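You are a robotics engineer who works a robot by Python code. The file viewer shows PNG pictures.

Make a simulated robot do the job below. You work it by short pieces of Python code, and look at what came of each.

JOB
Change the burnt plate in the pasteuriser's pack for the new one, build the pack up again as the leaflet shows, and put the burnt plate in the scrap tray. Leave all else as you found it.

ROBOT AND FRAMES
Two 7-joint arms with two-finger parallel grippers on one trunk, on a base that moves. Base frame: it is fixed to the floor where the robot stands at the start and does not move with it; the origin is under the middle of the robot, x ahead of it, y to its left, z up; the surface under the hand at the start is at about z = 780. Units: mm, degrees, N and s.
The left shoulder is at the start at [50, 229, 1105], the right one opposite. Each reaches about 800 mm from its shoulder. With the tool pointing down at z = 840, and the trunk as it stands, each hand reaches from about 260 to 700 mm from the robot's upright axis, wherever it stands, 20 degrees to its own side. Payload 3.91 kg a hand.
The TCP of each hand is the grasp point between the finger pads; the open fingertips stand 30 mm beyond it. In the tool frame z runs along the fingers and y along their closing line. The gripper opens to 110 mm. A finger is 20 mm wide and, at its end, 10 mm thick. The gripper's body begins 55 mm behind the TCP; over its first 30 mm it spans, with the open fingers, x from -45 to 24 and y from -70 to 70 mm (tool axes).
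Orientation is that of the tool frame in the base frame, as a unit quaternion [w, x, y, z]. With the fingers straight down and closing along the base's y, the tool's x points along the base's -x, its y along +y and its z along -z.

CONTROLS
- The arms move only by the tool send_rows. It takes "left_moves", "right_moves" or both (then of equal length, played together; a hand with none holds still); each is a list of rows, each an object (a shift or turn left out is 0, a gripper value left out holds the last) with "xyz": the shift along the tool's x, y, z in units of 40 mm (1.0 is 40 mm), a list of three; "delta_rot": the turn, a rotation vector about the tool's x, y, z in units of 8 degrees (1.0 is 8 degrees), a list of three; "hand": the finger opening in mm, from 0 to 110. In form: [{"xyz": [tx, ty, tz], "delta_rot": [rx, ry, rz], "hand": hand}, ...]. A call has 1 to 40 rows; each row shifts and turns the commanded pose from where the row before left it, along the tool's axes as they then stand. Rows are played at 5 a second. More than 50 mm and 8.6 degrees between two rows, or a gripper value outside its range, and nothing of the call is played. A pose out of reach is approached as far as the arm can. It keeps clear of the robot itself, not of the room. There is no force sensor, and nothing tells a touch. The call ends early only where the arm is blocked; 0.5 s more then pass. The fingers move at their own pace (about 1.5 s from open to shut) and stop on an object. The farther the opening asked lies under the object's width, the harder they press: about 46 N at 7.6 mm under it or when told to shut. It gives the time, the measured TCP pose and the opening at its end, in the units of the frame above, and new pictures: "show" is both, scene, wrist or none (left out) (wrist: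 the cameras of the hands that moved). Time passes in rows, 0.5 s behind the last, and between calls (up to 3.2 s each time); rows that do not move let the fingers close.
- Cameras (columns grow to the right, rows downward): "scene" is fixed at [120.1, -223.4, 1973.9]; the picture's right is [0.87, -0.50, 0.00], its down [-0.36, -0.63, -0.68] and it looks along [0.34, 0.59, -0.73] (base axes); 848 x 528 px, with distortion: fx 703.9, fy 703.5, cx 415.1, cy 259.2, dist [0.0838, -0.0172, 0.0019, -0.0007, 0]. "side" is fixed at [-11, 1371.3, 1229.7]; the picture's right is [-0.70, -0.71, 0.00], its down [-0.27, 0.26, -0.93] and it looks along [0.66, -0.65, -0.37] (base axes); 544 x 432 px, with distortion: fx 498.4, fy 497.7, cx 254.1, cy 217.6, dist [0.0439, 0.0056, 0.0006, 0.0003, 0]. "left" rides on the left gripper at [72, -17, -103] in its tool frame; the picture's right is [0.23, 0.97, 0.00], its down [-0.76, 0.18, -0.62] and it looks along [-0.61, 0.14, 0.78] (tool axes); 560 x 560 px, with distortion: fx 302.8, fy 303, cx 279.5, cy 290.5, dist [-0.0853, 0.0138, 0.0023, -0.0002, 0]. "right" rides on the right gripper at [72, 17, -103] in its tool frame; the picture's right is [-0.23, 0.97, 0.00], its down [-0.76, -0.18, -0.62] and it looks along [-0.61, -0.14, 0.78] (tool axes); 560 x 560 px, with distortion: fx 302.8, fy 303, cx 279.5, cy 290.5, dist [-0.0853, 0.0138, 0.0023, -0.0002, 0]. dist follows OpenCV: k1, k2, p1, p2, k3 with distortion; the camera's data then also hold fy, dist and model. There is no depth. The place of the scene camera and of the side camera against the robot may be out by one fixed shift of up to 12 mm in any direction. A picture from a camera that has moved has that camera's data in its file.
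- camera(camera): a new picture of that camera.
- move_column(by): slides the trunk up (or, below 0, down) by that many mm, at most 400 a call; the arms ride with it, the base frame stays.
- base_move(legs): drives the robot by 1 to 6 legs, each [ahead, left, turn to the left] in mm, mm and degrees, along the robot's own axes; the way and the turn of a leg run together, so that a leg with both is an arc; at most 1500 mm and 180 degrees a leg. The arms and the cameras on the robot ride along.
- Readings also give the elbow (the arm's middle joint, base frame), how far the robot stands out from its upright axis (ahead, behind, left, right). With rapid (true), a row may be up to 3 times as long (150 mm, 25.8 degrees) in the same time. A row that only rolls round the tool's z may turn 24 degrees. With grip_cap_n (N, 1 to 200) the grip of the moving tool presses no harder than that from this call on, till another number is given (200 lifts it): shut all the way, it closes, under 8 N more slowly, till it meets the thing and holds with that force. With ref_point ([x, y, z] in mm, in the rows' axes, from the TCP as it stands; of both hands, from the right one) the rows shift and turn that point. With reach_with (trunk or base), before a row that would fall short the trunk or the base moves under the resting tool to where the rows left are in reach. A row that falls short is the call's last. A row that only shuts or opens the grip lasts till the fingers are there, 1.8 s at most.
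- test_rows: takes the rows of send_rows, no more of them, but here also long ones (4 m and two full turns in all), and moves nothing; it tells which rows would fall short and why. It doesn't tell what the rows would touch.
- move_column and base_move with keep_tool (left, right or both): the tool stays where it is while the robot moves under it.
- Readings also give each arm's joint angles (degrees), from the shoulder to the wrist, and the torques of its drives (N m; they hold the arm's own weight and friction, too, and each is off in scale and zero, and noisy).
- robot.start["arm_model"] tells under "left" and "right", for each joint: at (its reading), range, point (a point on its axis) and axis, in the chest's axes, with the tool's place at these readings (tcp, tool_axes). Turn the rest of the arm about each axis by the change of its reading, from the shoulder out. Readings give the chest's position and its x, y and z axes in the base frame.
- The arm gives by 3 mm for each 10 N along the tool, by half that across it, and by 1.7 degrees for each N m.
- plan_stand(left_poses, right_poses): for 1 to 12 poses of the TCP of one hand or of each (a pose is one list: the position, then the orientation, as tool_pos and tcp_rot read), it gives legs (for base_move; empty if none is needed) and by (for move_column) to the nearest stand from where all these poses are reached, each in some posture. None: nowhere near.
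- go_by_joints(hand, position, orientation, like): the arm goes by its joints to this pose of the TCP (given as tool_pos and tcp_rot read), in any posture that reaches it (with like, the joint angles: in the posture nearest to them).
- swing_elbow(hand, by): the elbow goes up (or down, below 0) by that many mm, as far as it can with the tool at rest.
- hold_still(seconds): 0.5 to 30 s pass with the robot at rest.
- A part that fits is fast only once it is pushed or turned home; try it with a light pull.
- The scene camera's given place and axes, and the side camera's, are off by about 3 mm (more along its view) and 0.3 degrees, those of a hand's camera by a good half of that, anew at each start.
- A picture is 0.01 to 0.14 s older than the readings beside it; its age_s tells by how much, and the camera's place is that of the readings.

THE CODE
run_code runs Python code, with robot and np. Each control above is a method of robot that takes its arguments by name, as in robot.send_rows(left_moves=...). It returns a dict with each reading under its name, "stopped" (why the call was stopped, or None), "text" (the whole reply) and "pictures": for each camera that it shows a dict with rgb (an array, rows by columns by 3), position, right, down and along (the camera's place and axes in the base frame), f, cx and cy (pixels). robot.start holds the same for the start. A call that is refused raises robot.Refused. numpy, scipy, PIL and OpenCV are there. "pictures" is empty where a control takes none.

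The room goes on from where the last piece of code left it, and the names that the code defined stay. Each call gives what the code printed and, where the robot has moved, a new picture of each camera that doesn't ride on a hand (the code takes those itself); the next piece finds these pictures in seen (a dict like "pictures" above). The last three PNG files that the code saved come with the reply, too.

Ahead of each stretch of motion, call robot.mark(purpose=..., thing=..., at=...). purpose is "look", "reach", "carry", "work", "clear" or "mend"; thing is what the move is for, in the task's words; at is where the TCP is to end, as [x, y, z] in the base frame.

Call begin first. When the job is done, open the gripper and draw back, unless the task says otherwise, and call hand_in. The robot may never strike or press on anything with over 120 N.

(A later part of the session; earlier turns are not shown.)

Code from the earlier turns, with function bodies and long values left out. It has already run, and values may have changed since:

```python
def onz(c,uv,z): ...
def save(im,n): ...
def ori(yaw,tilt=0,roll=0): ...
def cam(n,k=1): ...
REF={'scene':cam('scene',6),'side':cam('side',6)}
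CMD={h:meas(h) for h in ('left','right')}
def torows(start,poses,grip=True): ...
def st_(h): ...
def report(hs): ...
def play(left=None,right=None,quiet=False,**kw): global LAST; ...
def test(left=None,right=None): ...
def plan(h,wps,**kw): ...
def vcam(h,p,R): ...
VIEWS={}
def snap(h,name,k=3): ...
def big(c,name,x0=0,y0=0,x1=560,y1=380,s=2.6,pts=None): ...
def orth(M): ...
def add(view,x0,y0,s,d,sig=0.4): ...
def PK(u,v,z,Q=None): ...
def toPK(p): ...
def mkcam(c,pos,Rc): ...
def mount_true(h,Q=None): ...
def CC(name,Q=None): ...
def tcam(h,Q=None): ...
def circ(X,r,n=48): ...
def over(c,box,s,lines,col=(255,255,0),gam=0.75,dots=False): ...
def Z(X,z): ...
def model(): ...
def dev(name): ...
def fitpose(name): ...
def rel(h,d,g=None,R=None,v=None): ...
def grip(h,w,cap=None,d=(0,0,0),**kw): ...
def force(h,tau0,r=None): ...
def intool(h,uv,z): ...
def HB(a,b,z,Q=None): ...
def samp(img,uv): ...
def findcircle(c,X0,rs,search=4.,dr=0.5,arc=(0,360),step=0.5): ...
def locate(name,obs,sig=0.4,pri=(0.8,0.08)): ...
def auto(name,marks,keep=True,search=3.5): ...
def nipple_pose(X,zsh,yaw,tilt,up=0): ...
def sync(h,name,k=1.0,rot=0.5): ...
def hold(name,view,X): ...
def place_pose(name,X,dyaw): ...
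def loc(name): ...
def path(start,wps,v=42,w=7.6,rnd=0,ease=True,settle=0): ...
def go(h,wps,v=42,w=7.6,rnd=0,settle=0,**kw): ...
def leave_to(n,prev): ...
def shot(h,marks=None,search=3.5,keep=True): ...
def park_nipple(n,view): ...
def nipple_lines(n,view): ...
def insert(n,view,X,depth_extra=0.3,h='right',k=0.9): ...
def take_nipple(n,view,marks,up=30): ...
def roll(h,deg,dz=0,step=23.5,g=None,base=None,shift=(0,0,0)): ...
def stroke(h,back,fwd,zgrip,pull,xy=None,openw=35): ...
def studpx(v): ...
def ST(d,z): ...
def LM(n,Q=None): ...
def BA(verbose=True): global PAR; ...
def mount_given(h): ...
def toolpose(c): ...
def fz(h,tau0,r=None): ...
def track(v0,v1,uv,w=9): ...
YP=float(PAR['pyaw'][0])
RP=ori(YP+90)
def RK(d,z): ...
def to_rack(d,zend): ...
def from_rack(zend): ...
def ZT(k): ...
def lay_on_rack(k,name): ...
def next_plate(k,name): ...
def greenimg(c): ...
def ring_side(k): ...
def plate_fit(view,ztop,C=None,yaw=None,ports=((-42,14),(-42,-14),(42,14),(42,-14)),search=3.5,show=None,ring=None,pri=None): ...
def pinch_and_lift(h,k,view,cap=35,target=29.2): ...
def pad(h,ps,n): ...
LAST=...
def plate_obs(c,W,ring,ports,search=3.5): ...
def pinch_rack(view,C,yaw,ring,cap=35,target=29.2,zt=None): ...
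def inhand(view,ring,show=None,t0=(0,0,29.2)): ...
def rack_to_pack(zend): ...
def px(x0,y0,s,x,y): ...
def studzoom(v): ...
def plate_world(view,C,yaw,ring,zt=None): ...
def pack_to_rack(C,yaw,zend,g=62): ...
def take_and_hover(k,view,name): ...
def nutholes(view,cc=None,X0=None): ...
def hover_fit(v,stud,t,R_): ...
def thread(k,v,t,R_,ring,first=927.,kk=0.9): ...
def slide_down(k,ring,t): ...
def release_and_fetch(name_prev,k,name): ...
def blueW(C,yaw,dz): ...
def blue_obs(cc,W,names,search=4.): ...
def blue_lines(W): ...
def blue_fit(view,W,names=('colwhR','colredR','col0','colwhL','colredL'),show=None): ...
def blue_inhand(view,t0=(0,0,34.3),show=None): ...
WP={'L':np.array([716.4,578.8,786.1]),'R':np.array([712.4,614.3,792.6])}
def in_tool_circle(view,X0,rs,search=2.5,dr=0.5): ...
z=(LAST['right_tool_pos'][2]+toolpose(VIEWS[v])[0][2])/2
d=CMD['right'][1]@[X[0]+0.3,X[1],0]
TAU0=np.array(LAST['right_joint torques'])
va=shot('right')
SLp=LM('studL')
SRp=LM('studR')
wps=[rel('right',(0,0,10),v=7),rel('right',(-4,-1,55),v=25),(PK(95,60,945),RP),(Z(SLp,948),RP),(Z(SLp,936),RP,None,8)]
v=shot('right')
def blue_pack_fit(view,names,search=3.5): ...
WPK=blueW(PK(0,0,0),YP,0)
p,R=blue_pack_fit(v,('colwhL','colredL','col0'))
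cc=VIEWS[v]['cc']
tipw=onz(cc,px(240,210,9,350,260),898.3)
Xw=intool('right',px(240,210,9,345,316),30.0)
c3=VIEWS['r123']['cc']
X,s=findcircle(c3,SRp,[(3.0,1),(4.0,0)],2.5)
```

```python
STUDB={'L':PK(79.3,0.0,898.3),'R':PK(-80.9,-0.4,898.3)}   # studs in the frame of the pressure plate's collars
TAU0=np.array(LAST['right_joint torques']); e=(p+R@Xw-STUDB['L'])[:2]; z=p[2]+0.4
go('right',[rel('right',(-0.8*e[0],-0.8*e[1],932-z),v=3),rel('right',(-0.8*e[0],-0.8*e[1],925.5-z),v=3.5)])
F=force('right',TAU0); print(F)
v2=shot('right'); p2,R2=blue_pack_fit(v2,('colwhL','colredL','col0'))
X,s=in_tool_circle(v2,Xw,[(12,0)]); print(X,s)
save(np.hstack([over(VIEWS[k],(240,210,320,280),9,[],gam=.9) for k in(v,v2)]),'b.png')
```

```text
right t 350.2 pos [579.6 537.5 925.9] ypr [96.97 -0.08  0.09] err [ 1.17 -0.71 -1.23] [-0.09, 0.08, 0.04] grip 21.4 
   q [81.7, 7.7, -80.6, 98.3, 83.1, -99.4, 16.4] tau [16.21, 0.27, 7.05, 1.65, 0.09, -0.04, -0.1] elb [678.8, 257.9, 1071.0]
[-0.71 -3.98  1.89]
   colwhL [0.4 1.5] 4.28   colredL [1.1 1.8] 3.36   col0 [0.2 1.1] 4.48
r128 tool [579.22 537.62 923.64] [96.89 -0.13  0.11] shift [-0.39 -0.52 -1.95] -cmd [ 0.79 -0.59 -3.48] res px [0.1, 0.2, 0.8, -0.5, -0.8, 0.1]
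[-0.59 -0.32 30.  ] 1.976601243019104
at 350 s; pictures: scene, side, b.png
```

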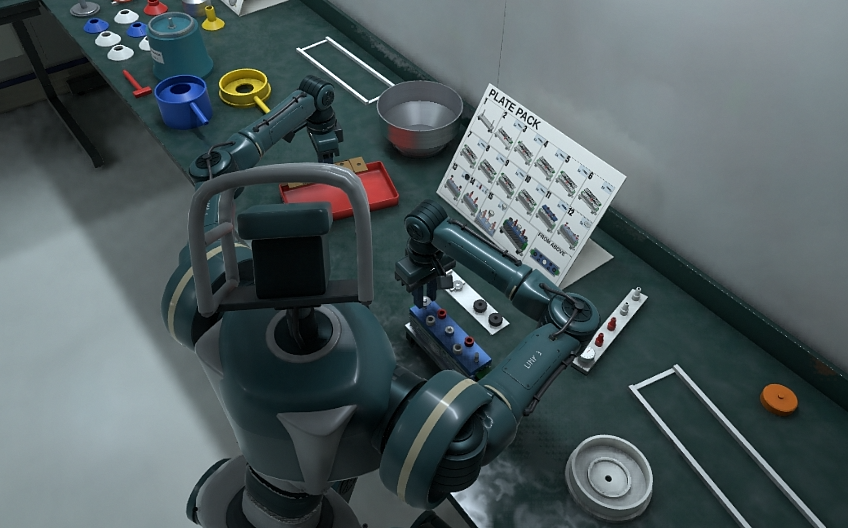

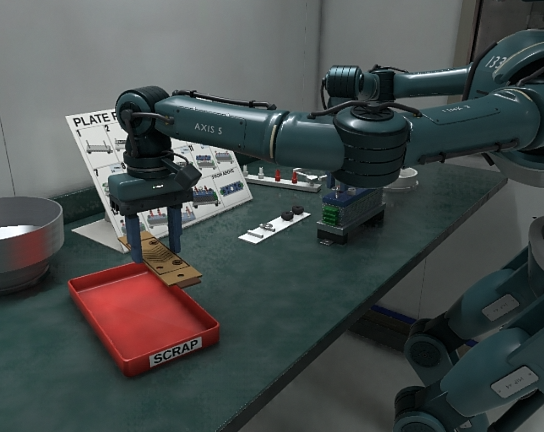

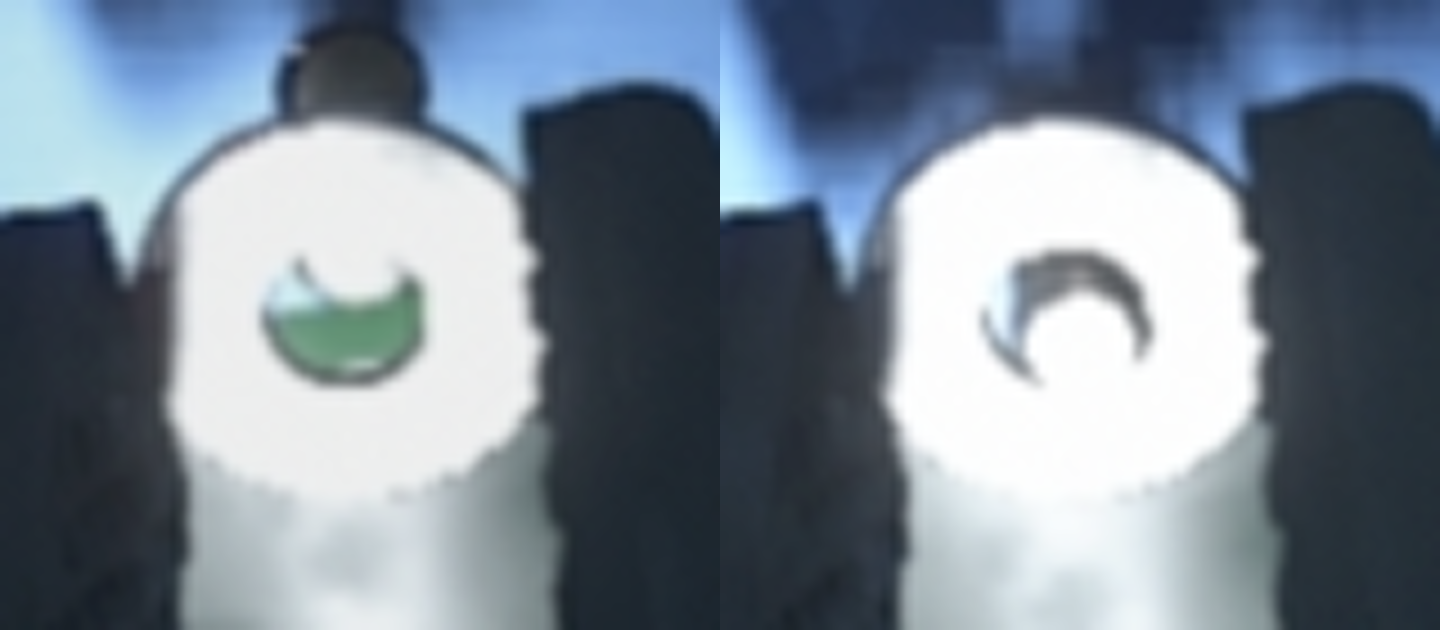

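```python
TAU0=np.array(LAST['right_joint torques']); z=(LAST['right_tool_pos'][2]+toolpose(VIEWS[v2])[0][2])/2; print(z)
go('right',[rel('right',(-0.5,-0.05,907.4-z),v=6)])
F=force('right',TAU0); print(F)
v3=shot('right'); dev(v3); p3,R3=blue_pack_fit(v3,('colwhL','colredL','col0'))
save(over(VIEWS[v3],(220,170,340,290),8,[],gam=.9),'b.png')
cs=cam('side',4); save(np.hstack([over(cs,(305,160,400,250),7,[]),over(REF['side'],(305,160,400,250),7,[])]),'c.png')
```

```text
925.590245522453
right t 351.7 pos [579.4 538.6 910. ] ypr [96.81 -0.    0.  ] err [1.47 0.44 1.06] [0.0, 0.0, -0.12] grip 21.4 
   q [79.7, 7.8, -82.7, 98.2, 80.8, -97.2, 16.3] tau [16.05, 0.05, 7.05, 1.65, 0.16, -0.13, -0.13] elb [676.0, 255.4, 1064.1]
[-0.38  0.08 -0.17]
r129 campose [577.39 538.81 909.89] -cmd [-0.54  0.65  0.96] [-0.06  0.   -0.12] | read-campose [ 2.01 -0.21  0.11] [ 0.06 -0.   -0.  ]
   colwhL [-0.4  1.2] 4.42   colredL [0.4 1.4] 3.6   col0 [-0.4  0.3] 4.3
r129 tool [577.84 538.38 907.15] [96.88 -0.06  0.02] shift [-0.56 -0.32 -2.8 ] -cmd [-0.09  0.22 -1.79] res px [0.2, 0.0, 0.5, -0.4, -0.8, 0.2]
at 352 s; pictures: scene, side, b.png, c.png
```

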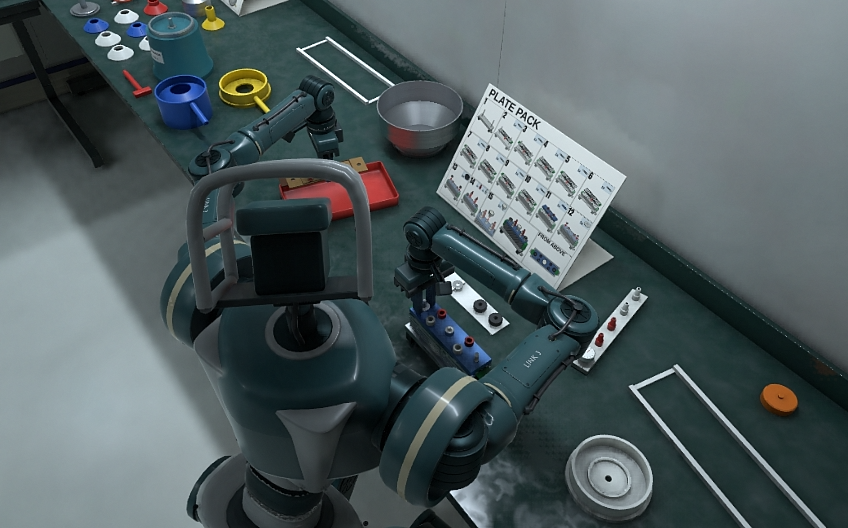

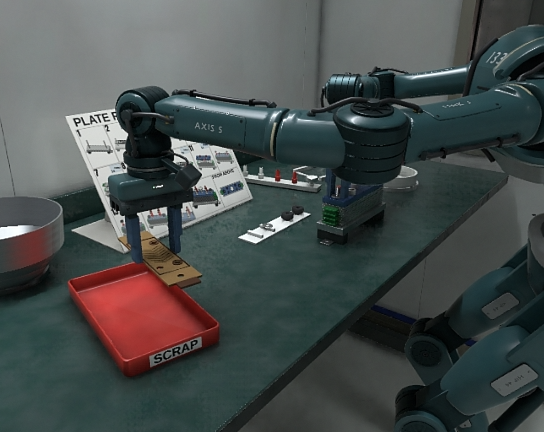

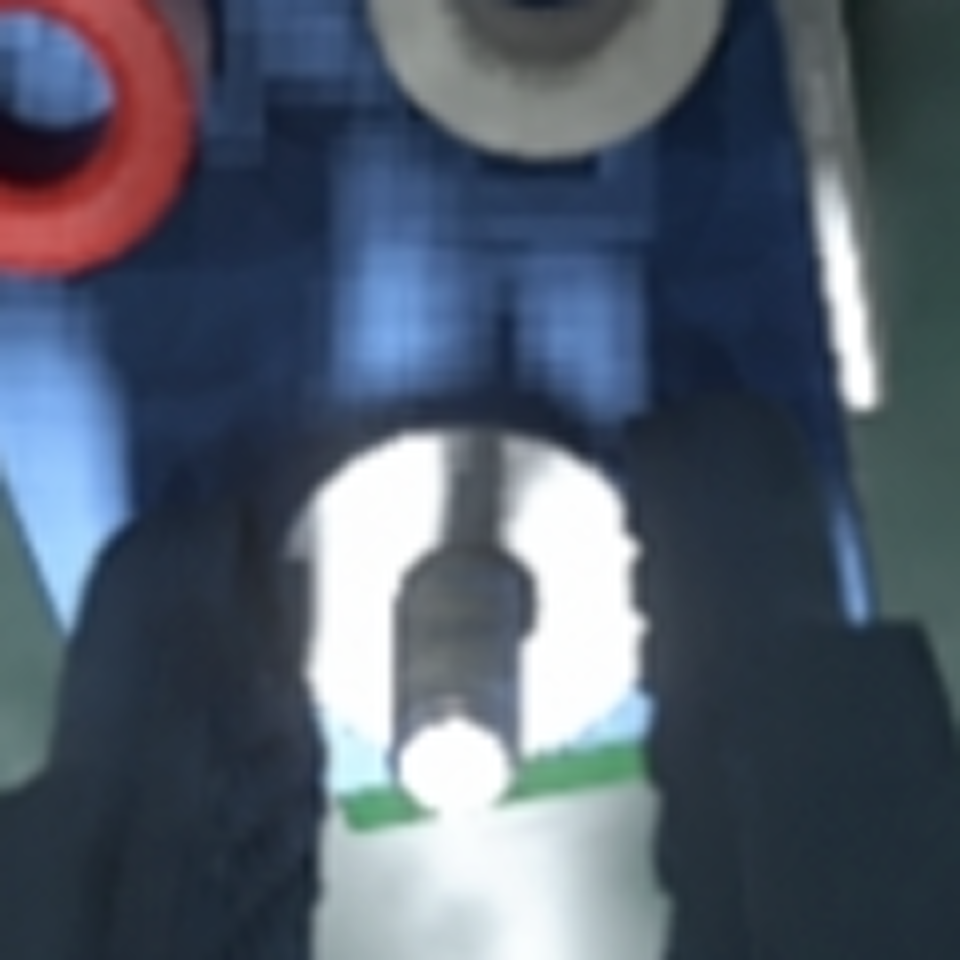

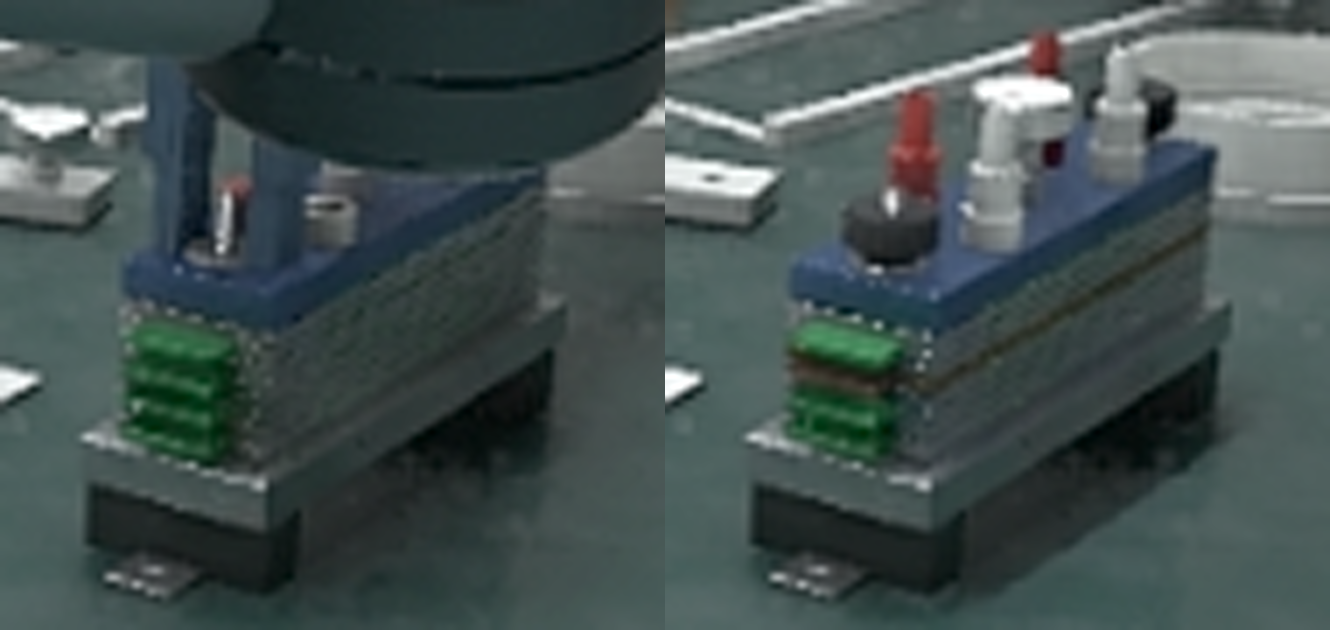

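```python
go('right',[rel('right',(0.2,0,-2.2))],v=2)
F=force('right',TAU0); print(F)
v3=shot('right'); dev(v3); p3,R3=blue_pack_fit(v3,('colwhL','colredL','col0'))
cc=CC('r59'); obs=blue_obs(cc,WPK,('colwhL','colredL','col0')); locate('r59',[o[1:] for o in obs],sig=0.3,pri=(1.0,0.08)); dev('r59')
save(np.hstack([over(VIEWS[k],(180,0,400,290),3,[],gam=.9) for k in('r59',v3)]),'b.png')
```

```text
right t 352.3 pos [578.  537.2 908.1] ypr [96.81 -0.    0.  ] err [-0.13 -0.96  1.36] [0.0, 0.0, -0.12] grip 21.4 
   q [79.5, 8.0, -82.8, 98.3, 80.6, -97.1, 16.3] tau [14.49, -0.95, 6.62, 1.13, 0.08, 0.11, -0.17] elb [677.7, 255.8, 1063.6]
[-1.18  3.55 -4.43]
r130 campose [578.21 537.59 908.35] -cmd [ 0.08 -0.57  1.62] [-0.02 -0.04 -0.08] | read-campose [-0.21 -0.39 -0.25] [ 0.02  0.04 -0.04]
   colwhL [0.5 0.8] 4.32   colredL [1.1 1.1] 3.68   col0 [1.  1.1] 3.8
r130 tool [577.38 536.59 908.21] [96.8  -0.02 -0.02] shift [-0.73 -0.8  -0.02] -cmd [-0.75 -1.57  1.47] res px [-0.9, 0.7, 0.4, -0.1, 0.1, -0.3]
   colwhL [-0.7  0.1] 4.22   colredL [-0.2  0.4] 3.58   col0 [ 0.5 -0.3] 3.68
r59 tool [578.73 537.63 905.57] [96.6   0.   -0.04] shift [-0.31  0.08 -1.26] -cmd [-0.33 -0.79  1.47] res px [-0.6, 0.3, -0.3, -0.1, 1.7, -0.2]
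r59 campose [578.18 537.39 907.17] -cmd [-0.88 -1.03  3.07] [-0.01 -0.05 -0.19] | read-campose [ 1.72  0.31 -0.67] [ 0.01  0.05 -0.01]
at 352 s; pictures: scene, side, b.png
```

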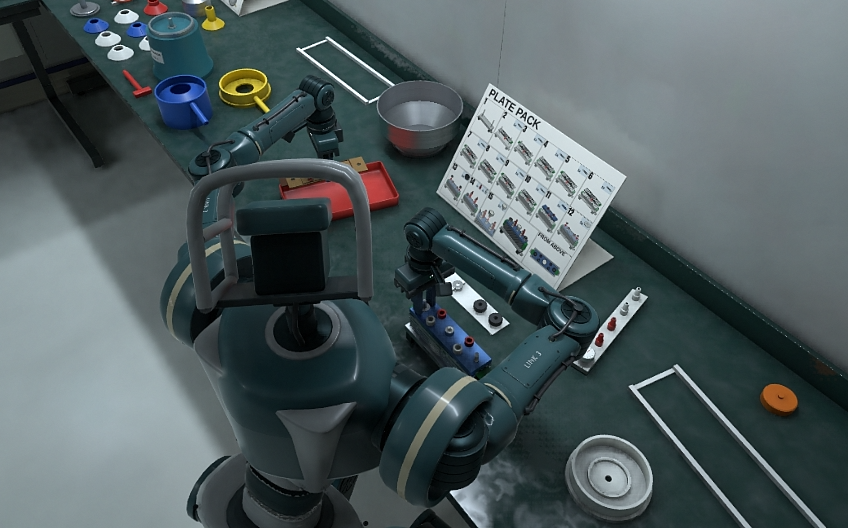

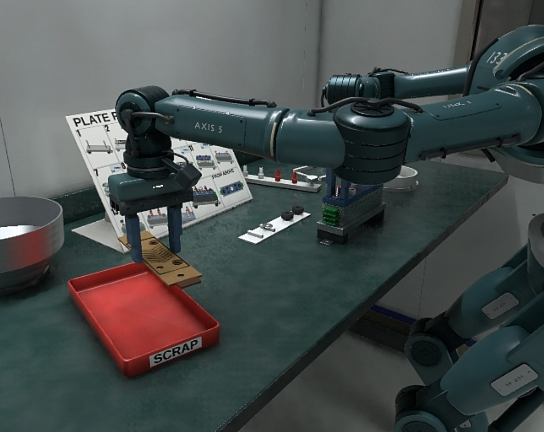

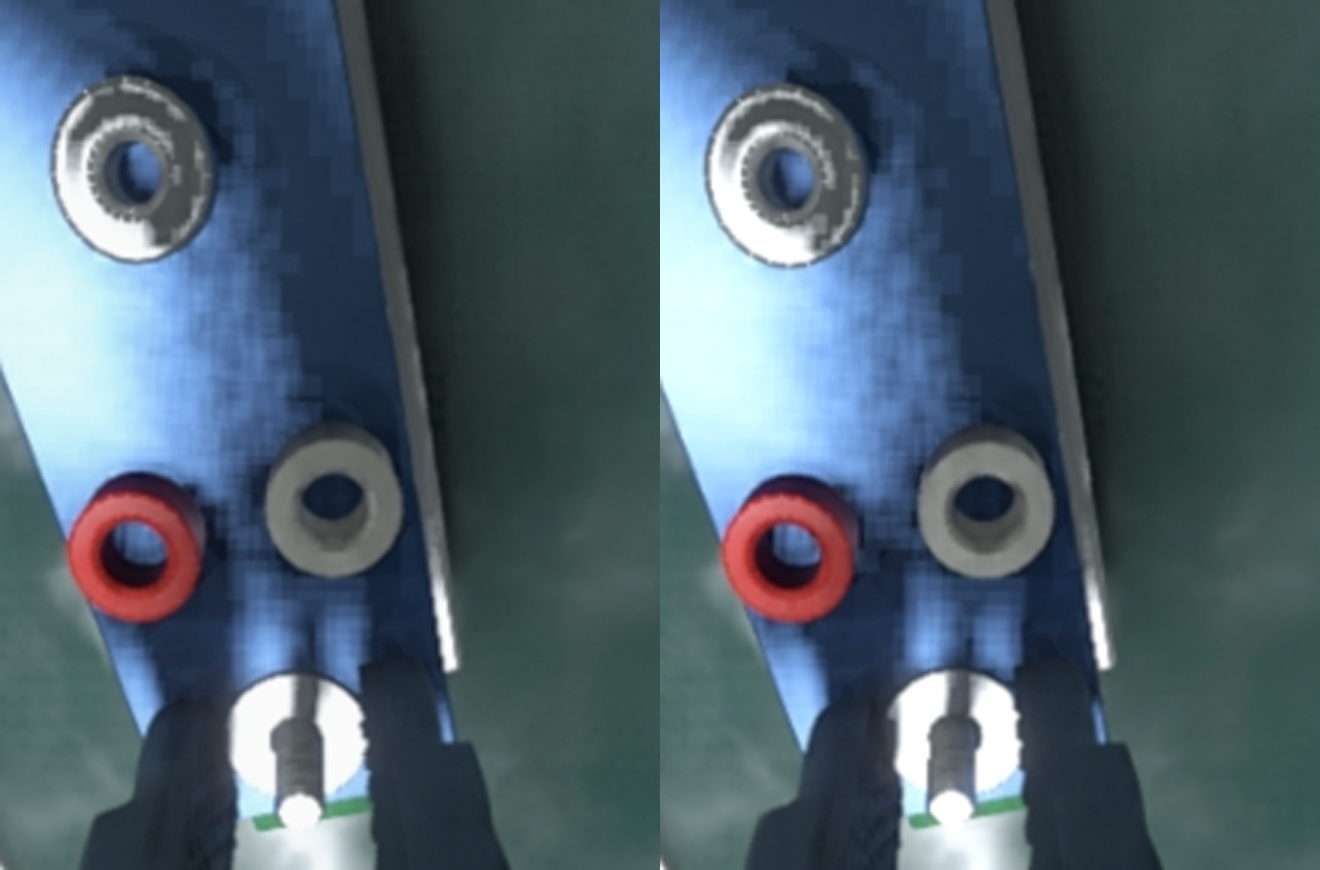

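```python
C0=[(9.0,0),(2.9,0)]
robot.mark(purpose='clear',thing='washer',at=list(Z(SLp,944)))
grip('right',31,quiet=True)
robot.mark(purpose='reach',thing='second washer',at=list(Z(WP['R'],822.5)))
RW=ori(YP)
wps=[(Z(CMD['right'][0],922),None,None,10),(Z(CMD['right'][0],942),ori(YP+85),32,20),(PK(120,75,925),ori(YP+40)),(Z(WP['R'],872),ori(YP+3)),(Z(WP['R'],838),RW,32,20)]
ps=plan('right',wps,rnd=0.7,settle=1); test(right=ps); play(right=ps)
v=shot('right'); dev(v); c=CC(v)
save(over(c,(170,120,400,330),4,[circ(WP['R'],r,16) for r in(12,4.6)],dots=True,gam=1.1),'a.png')
cs=cam('side',4); save(over(cs,(305,160,400,250),9,[]),'b.png')
```

```text
right 18 every row is in reach
right t 356.6 pos [712.  614.5 836.6] ypr [ 7.   -0.12 -0.11] err [-0.4  0.2 -1.4] [-0.12, 0.11, 0.06] grip 31.5 
   q [74.8, -6.4, -80.7, 49.9, 71.5, -88.6, 72.3] tau [20.6, -1.42, 5.55, 2.99, 0.15, 0.02, -0.16] elb [637.8, 322.3, 1038.5]
r131 campose [711.43 615.03 835.98] -cmd [-0.97  0.73 -2.02] [-0.21  0.17 -0.  ] | read-campose [ 0.57 -0.53  0.62] [ 0.09 -0.06  0.07]
at 357 s; pictures: scene, side, a.png, b.png
```

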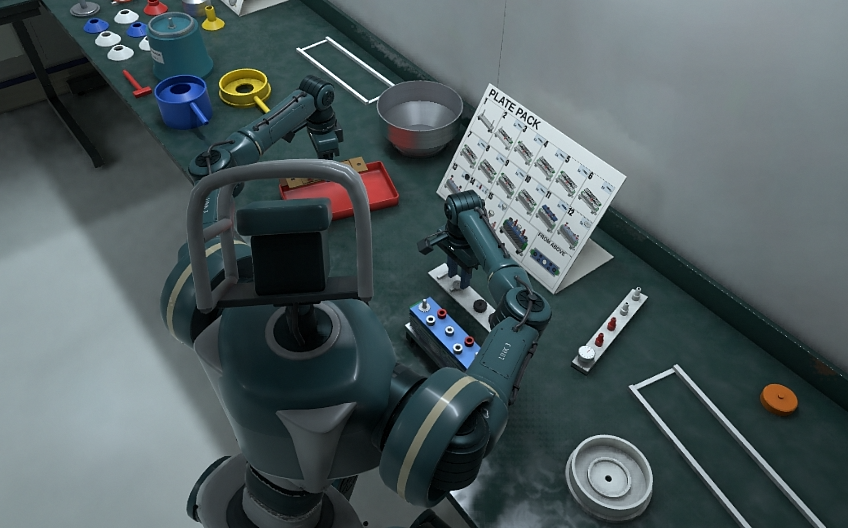

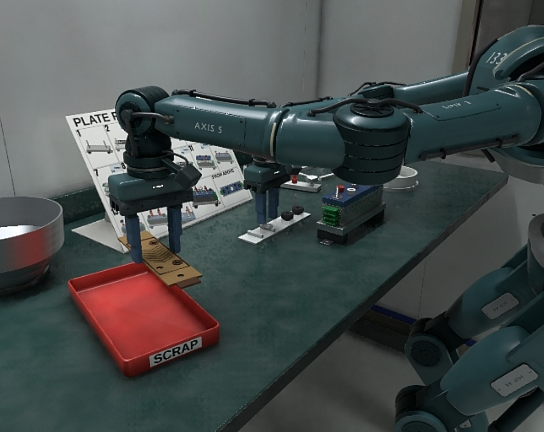

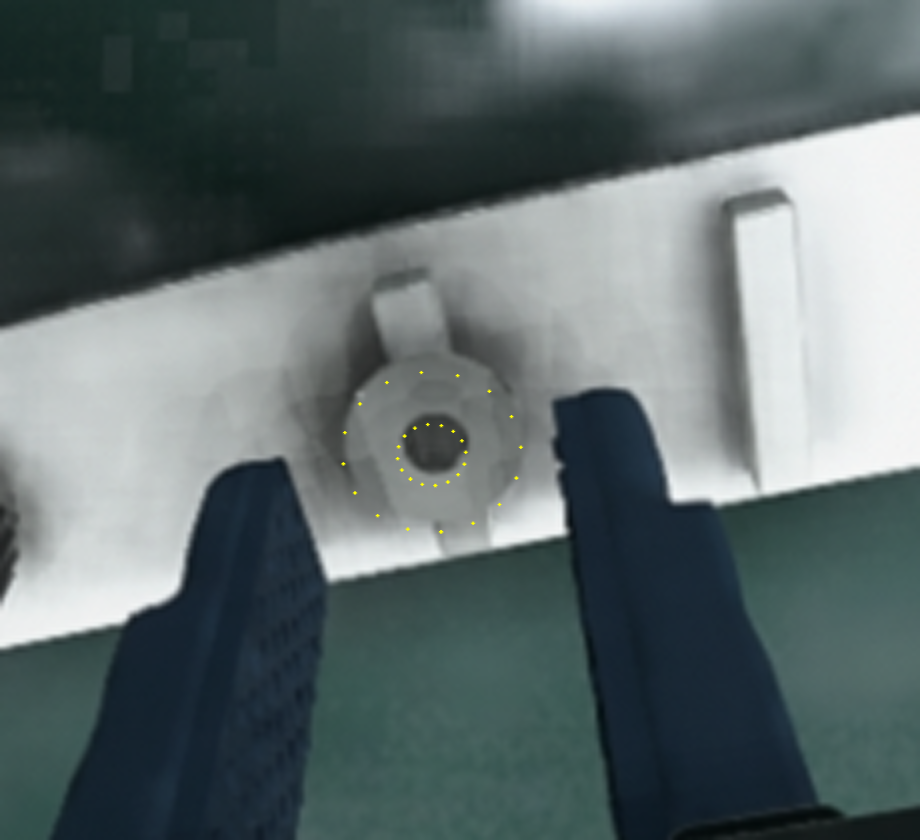

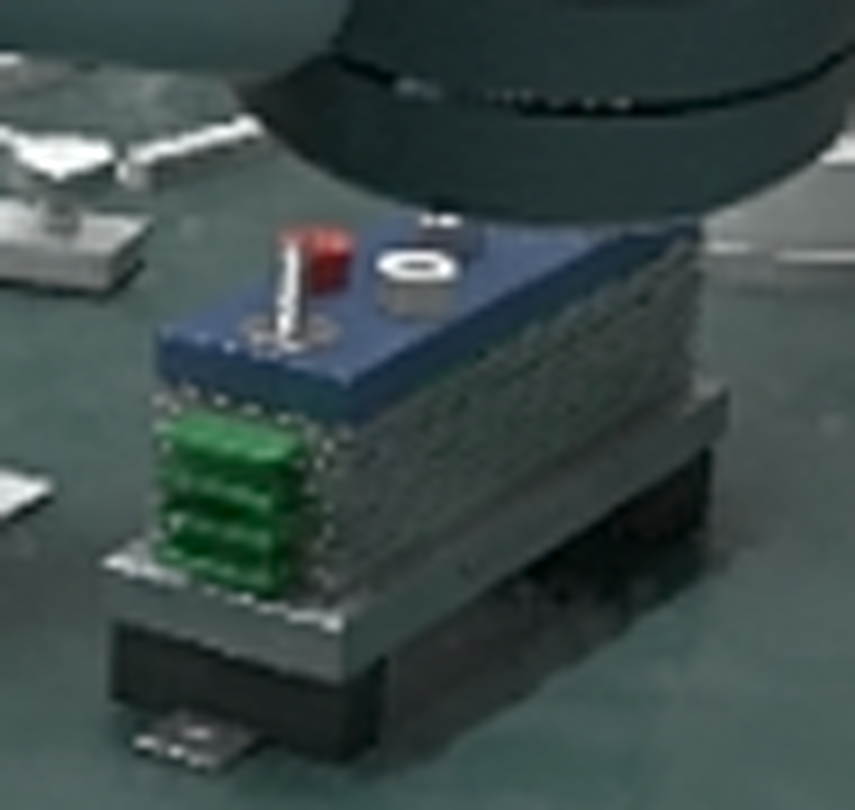

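```python
z=(LAST['right_tool_pos'][2]+toolpose(VIEWS[v])[0][2])/2
X,s=in_tool_circle(v,intool('right',px(170,120,4,436,443),z-792.4),[(4.6,1)]); print(X,s,z, toolpose(VIEWS['r47'])[0],toolpose(VIEWS['r48'])[0])
d=CMD['right'][1]@[X[0]+0.2,X[1],0]
go('right',[rel('right',(d[0],d[1],821.6-z),v=5)])
v=shot('right'); dev(v)
X,s=in_tool_circle(v,[0,0,29.2],[(4.6,1)]); print(X,s)
save(over(VIEWS[v],(190,170,380,330),5,[],gam=1.1),'a.png')
cs=cam('side',4); save(over(cs,(235,200,295,245),16,[]),'b.png')
```

```text
[ 0.31  0.19 43.89] 2.0253114700317383 836.2897210266913 [712.03 614.71 823.39] [712.24 613.52 819.85]
right t 357.7 pos [712.2 613.5 822.5] ypr [ 7.11 -0.01 -0.11] err [ 0.33 -0.93 -0.81] [-0.11, -0.01, 0.18] grip 31.5 
   q [73.7, -6.9, -81.1, 48.3, 70.7, -87.2, 71.4] tau [19.41, -1.68, 5.4, 2.7, 0.14, 0.04, -0.07] elb [633.2, 324.4, 1033.6]
r132 campose [713.53 613.11 822.03] -cmd [ 1.67 -1.32 -1.28] [-0.02 -0.04  0.11] | read-campose [-1.33  0.39  0.47] [-0.09  0.03  0.07]
[ 2.6  0.3 29.2] 1.985633373260498
at 358 s; pictures: scene, side, a.png, b.png
```

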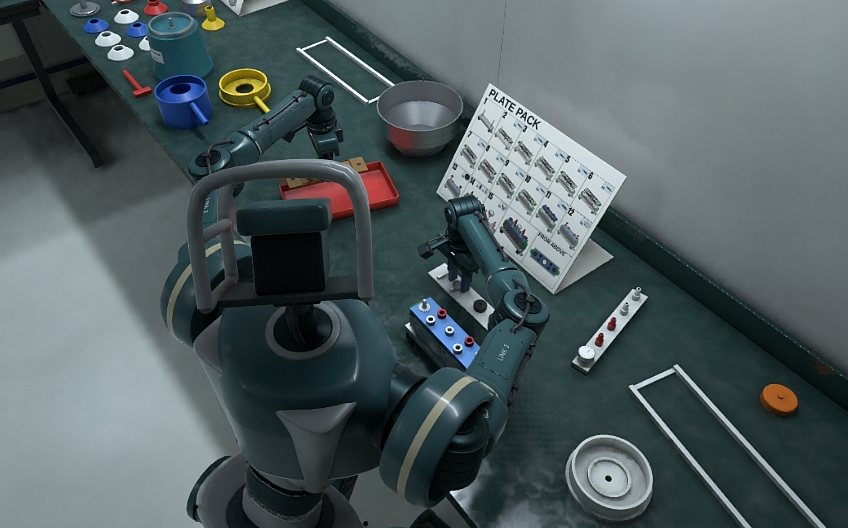

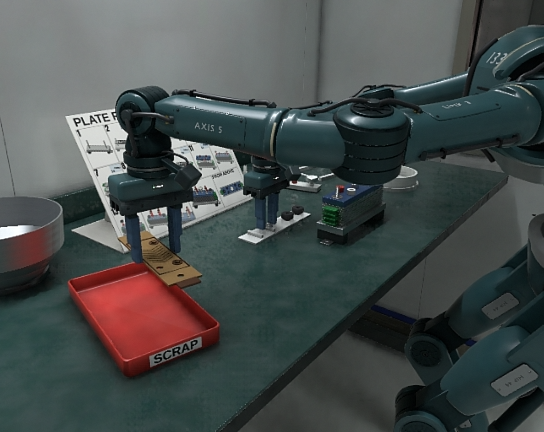

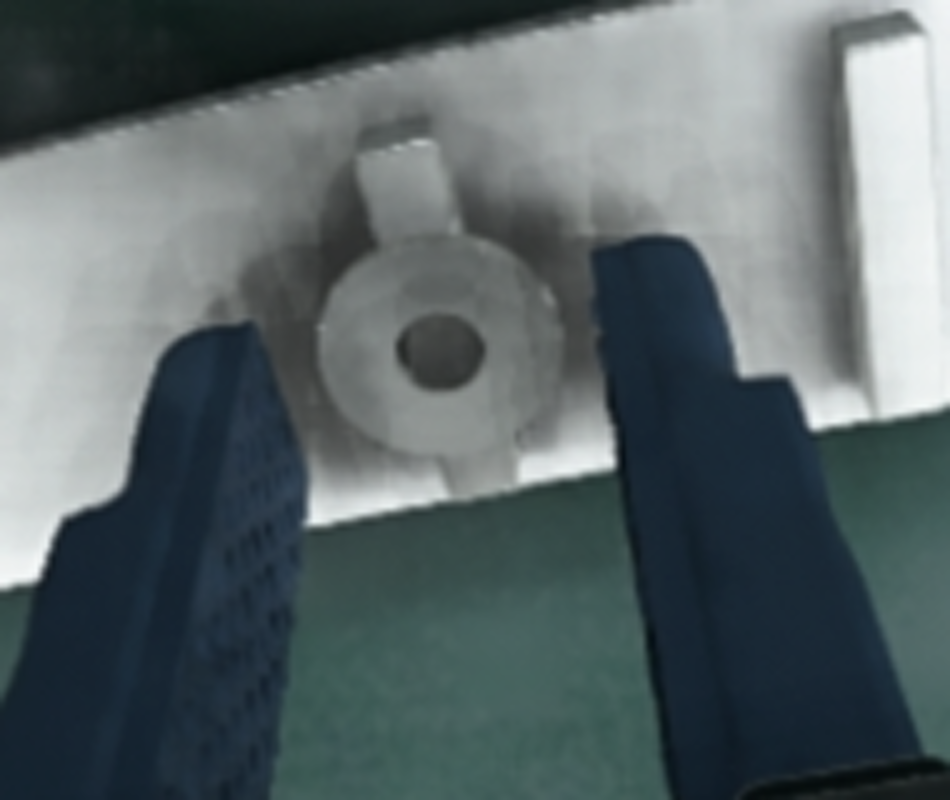

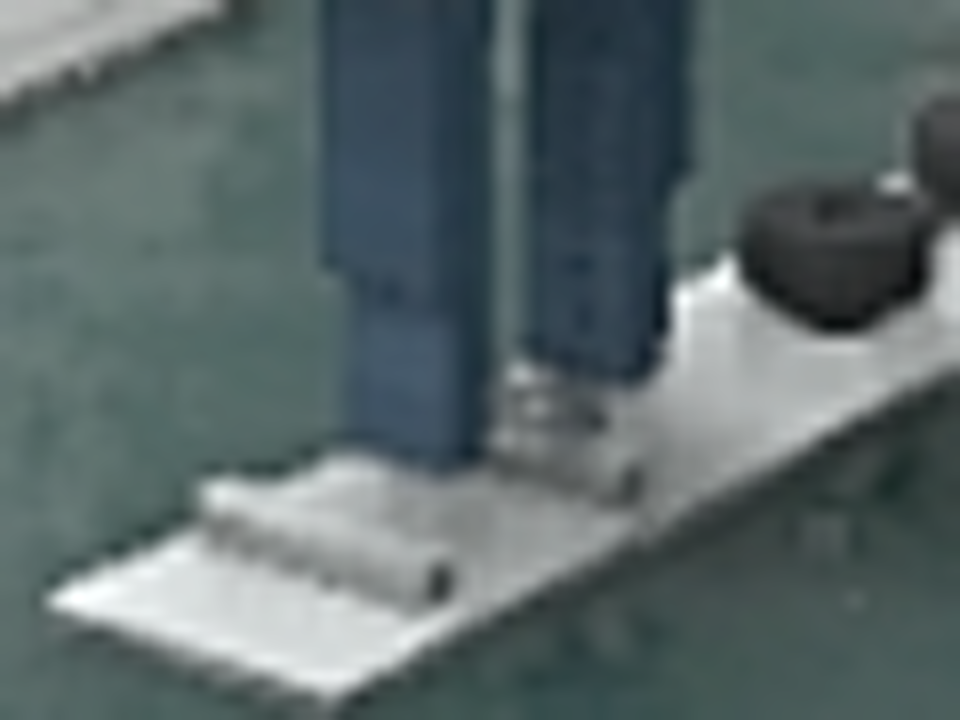

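```python
d=CMD['right'][1]@[2.3,0.2,0.2]
grip('right',0,22,d=d)
va=shot('right'); X,s=in_tool_circle(va,[0,0,29.2],[(4.6,1)]); print(X,s)
save(over(VIEWS[va],(190,170,380,330),5,[],gam=1.1),'c.png')
assert 19<LAST['right_grip_width']<25
robot.mark(purpose='carry',thing='second washer',at=list(Z(SRp,907)))
RWP=ori(YP+40)
wps=[rel('right',(0,0,10),v=7),rel('right',(-2,-6,55),v=25),(PK(20,90,935),ori(YP+20)),(Z(SRp,950)+[6,8,0],RWP),(Z(SRp,947),RWP),(Z(SRp,936),RWP,None,8)]
ps=plan('right',wps,rnd=0.7,settle=1); test(right=ps)
print(min(a[0][2] for a in ps if abs(toPK(a[0])[1])<50))
play(right=ps)
v=shot('right'); dev(v)
save(over(CC(v),(100,0,560,350),3,blue_lines(WPK)+[circ(STUDB['R'],3,12)],dots=True,gam=.9),'a.png')
save(np.hstack([over(VIEWS[k],(240,210,320,280),9,[],gam=.9) for k in(va,v)]),'b.png')
```

```text
right t 359.1 pos [710.6 614.3 822.3] ypr [ 7.   -0.01 -0.11] err [ 1.04 -0.05 -0.81] [-0.11, -0.01, 0.06] grip 21.4 
   q [73.5, -6.9, -81.1, 48.8, 70.6, -87.3, 72.0] tau [19.95, -2.14, 5.07, 2.54, 0.11, -0.12, -0.04] elb [632.8, 324.1, 1033.0]
[-0.4 -0.1 29.2] 1.9056520462036133
right 14 every row is in reach
936.0
right t 362.0 pos [597.6 379.5 935.9] ypr [46.77 -0.14 -0.32] err [-0.49  0.09 -0.1 ] [-0.32, -0.14, -0.16] grip 21.4 
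   q [78.7, 37.3, -77.2, 126.9, 86.4, -100.3, 65.4] tau [13.31, 0.41, 6.08, 1.1, 0.11, -0.01, -0.04] elb [692.0, 100.2, 1075.5]
r134 campose [597.54 379.92 934.84] -cmd [-0.56  0.52 -1.16] [-0.22  0.06 -0.07] | read-campose [ 0.06 -0.42  1.06] [-0.1  -0.2  -0.09]
at 362 s; pictures: scene, side, c.png, a.png, b.png
```

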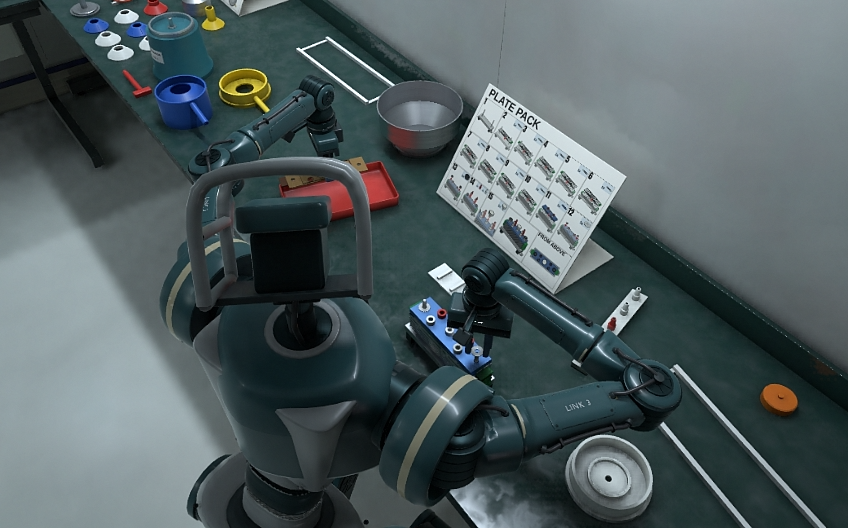

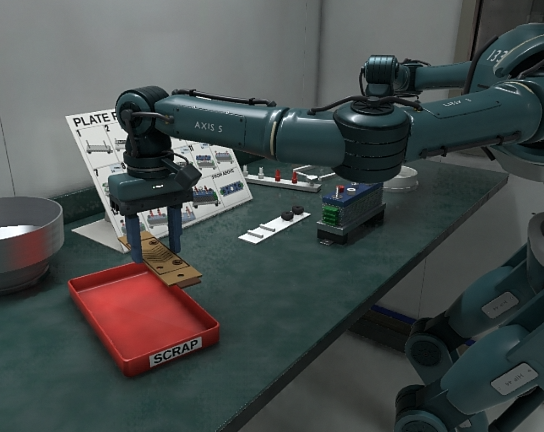

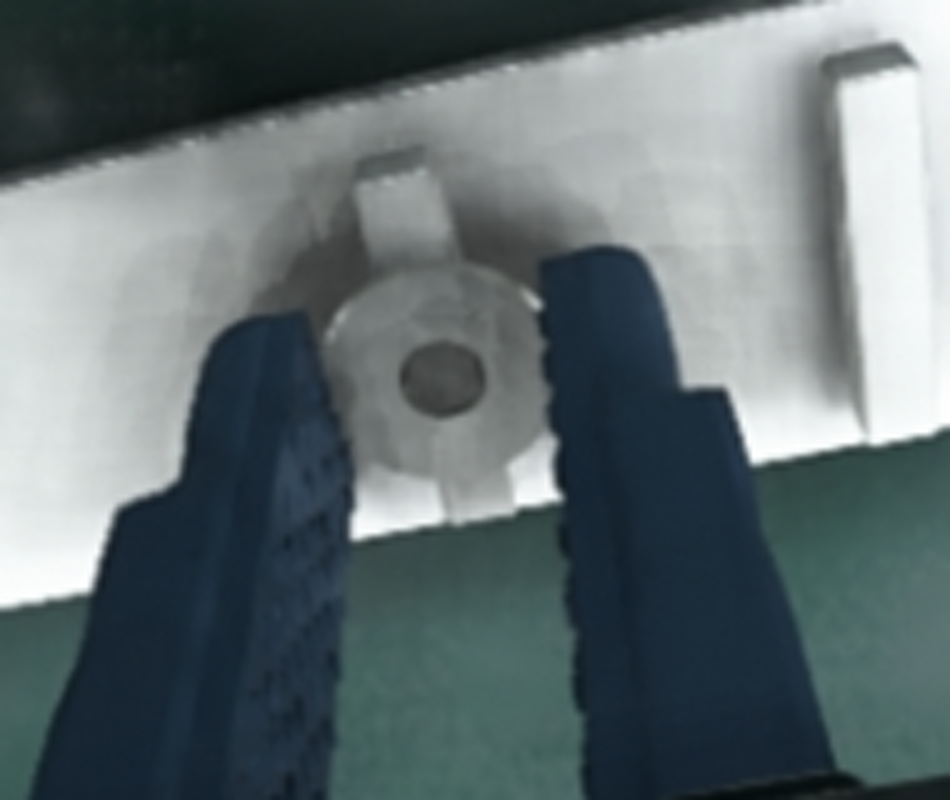

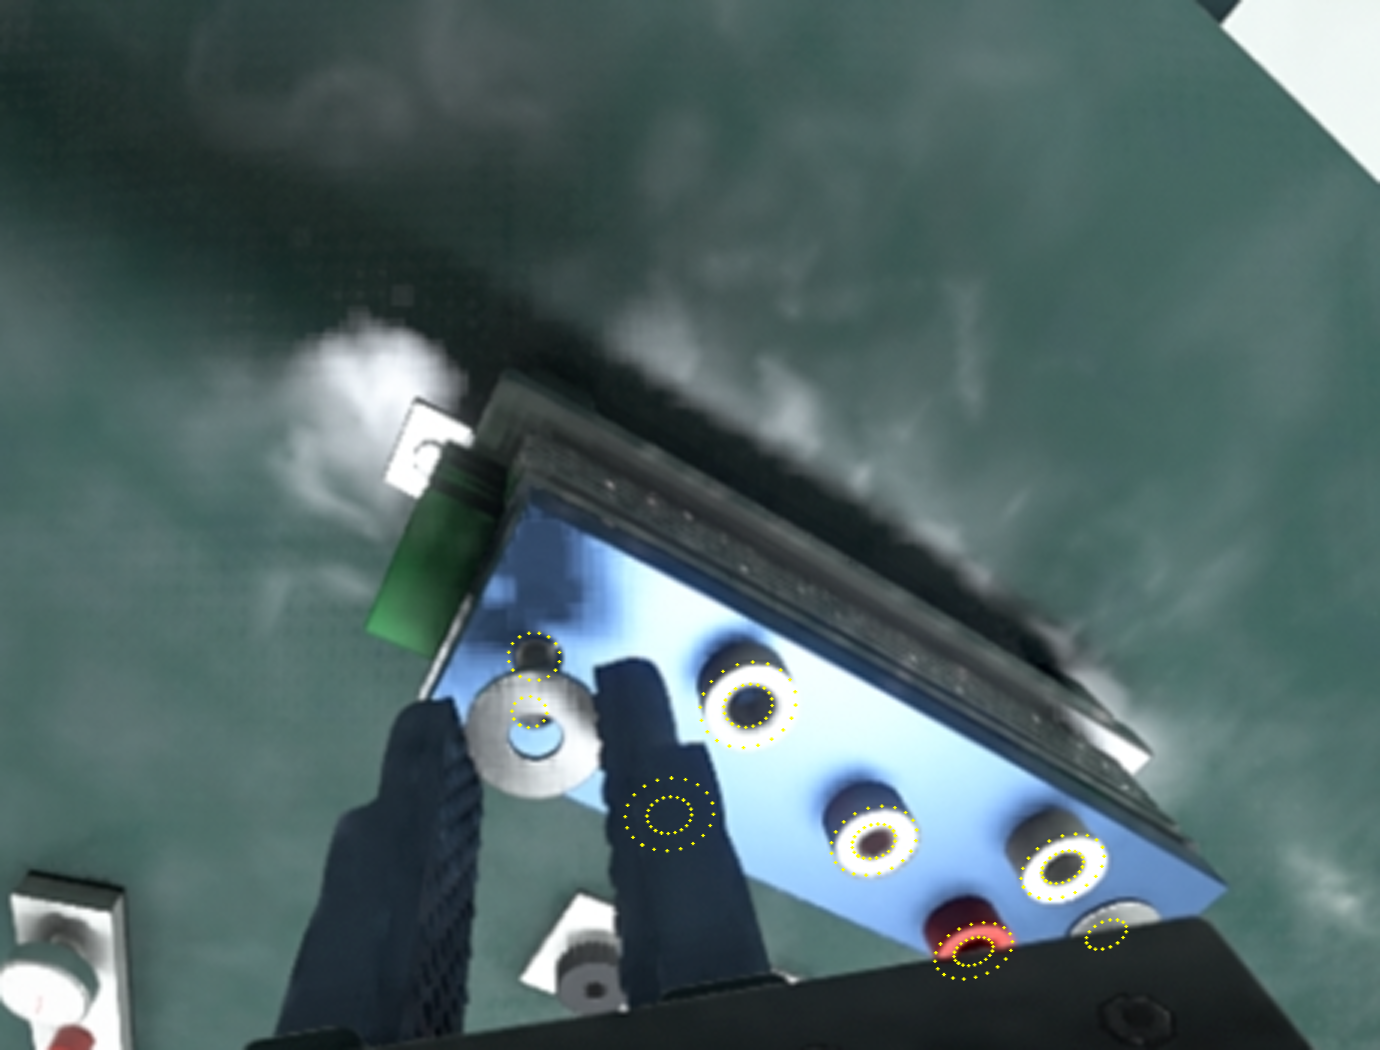

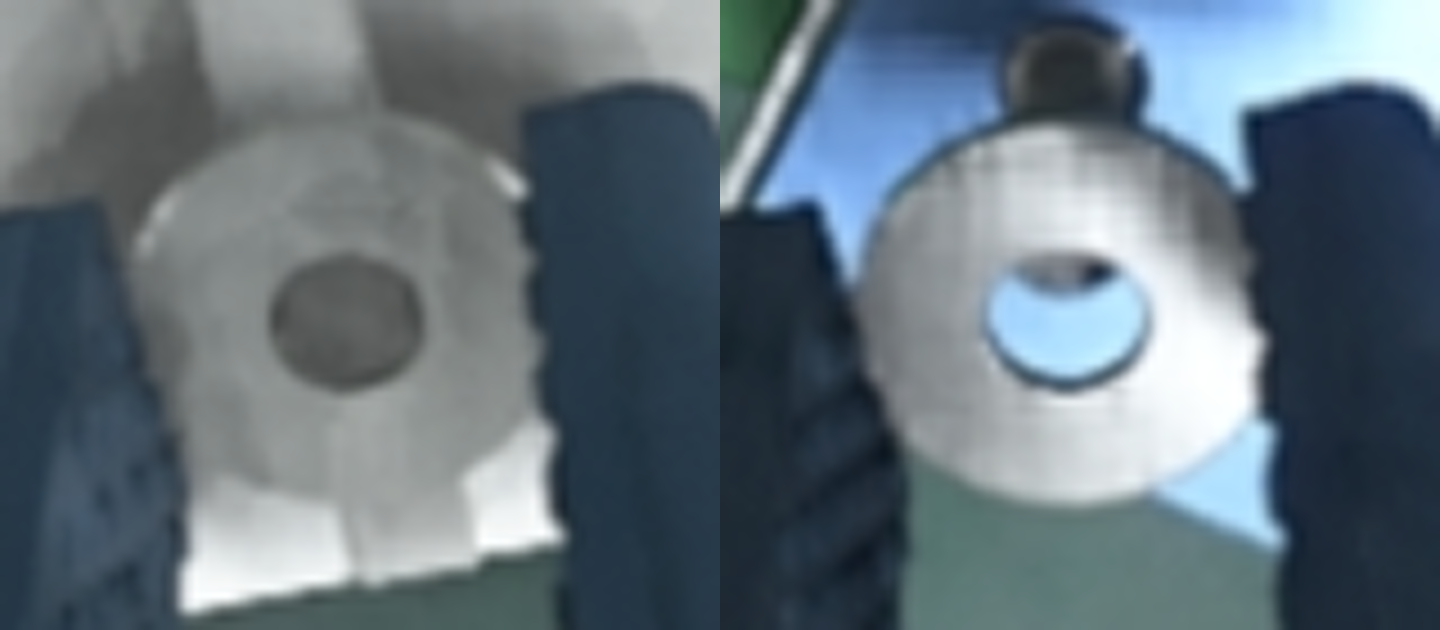

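```python
p,R=blue_pack_fit(v,('colwhR','col0','colwhL'))
cc=VIEWS[v]['cc']
tipw=onz(cc,px(240,210,9,345,250),898.3); print('stud tip by blue frame',toPK(tipw))
Xw=intool('right',px(240,210,9,348,321),29.4); print('washer in tool',Xw,'world',toPK(p+R@Xw))
save(over(cc,(250,195,310,265),14,[circ(tipw,3,14),circ(Z(tipw,874.5),4,14),circ(PK(-80,0,874.5),5,20),circ(p+R@Xw,4.6,14)],dots=True,gam=.8),'a.png')
```

```text
colwhR [-0.1  0.8] 4.53   col0 [0.5 0.6] 3.97   colwhL [0.2 0.9] 4.69
r134 tool [597.45 379.25 934.79] [46.9  -0.22 -0.12] shift [-0.12 -0.46 -0.58] -cmd [-0.65 -0.16 -1.21] res px [-0.4, 0.2, 0.5, -0.2, -0.1, -0.1]
stud tip by blue frame [-80.58  -0.81 898.3 ]
washer in tool [-0.4  -0.05 29.4 ] world [-80.12  -0.37 905.39]
at 362 s; pictures: a.png
```

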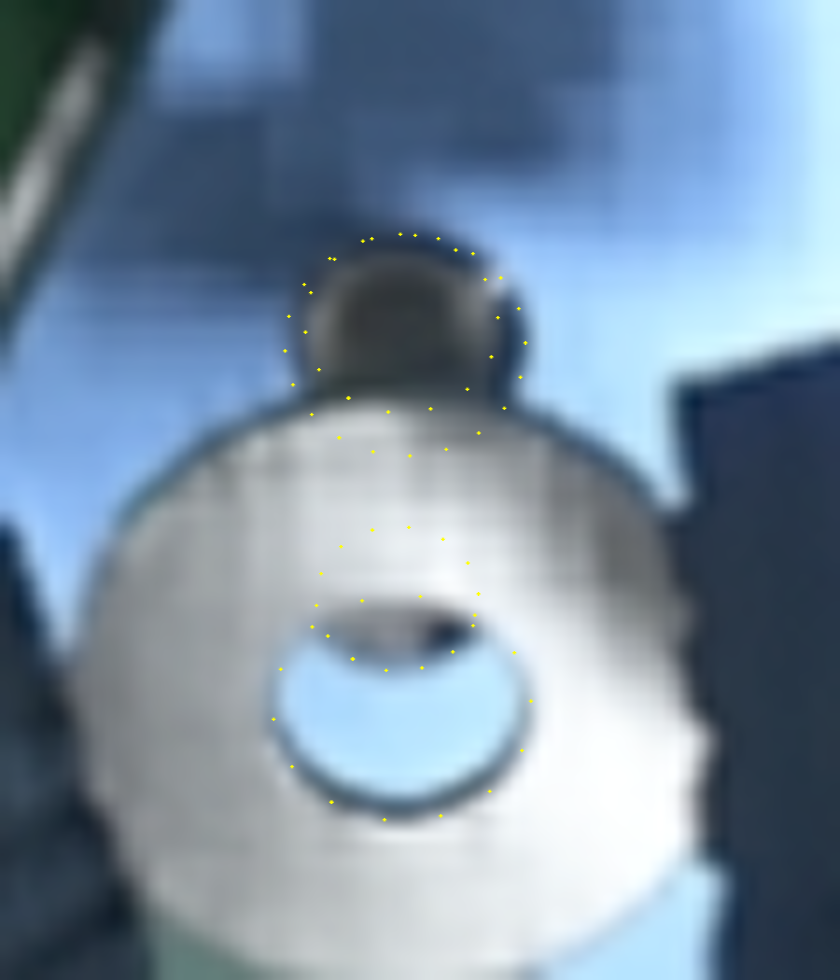

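```python
TAU0=np.array(LAST['right_joint torques']); e=(p+R@Xw-(tipw+STUDB['R'])/2)[:2]; z=935.2
go('right',[rel('right',(-0.85*e[0],-0.85*e[1],932-z),v=3),rel('right',(-0.85*e[0],-0.85*e[1],925-z),v=3.5)])
F=force('right',TAU0); print(F)
v2=shot('right'); dev(v2)
X,s=in_tool_circle(v2,Xw,[(12,0)]); print(X,s)
save(np.hstack([over(VIEWS[k],(240,210,320,280),9,[],gam=.9) for k in(v,v2)]),'b.png')
```

```text
right t 363.3 pos [597.8 379.1 926.7] ypr [46.77  0.01 -0.26] err [-0.16  0.24  0.9 ] [-0.16, -0.2, -0.16] grip 21.4 
   q [77.6, 37.5, -78.2, 127.2, 84.6, -99.5, 65.4] tau [13.18, 0.23, 6.0, 1.61, 0.3, 0.05, -0.05] elb [689.1, 99.1, 1071.2]
[-1.42 -0.56  0.55]
r135 campose [596.97 379.61 925.36] -cmd [-0.99  0.75 -0.44] [-0.33 -0.11 -0.09] | read-campose [ 0.83 -0.51  1.34] [ 0.16 -0.08 -0.07]
[-0.4  -0.45 29.4 ] 1.7511576414108276
at 363 s; pictures: scene, side, b.png
```

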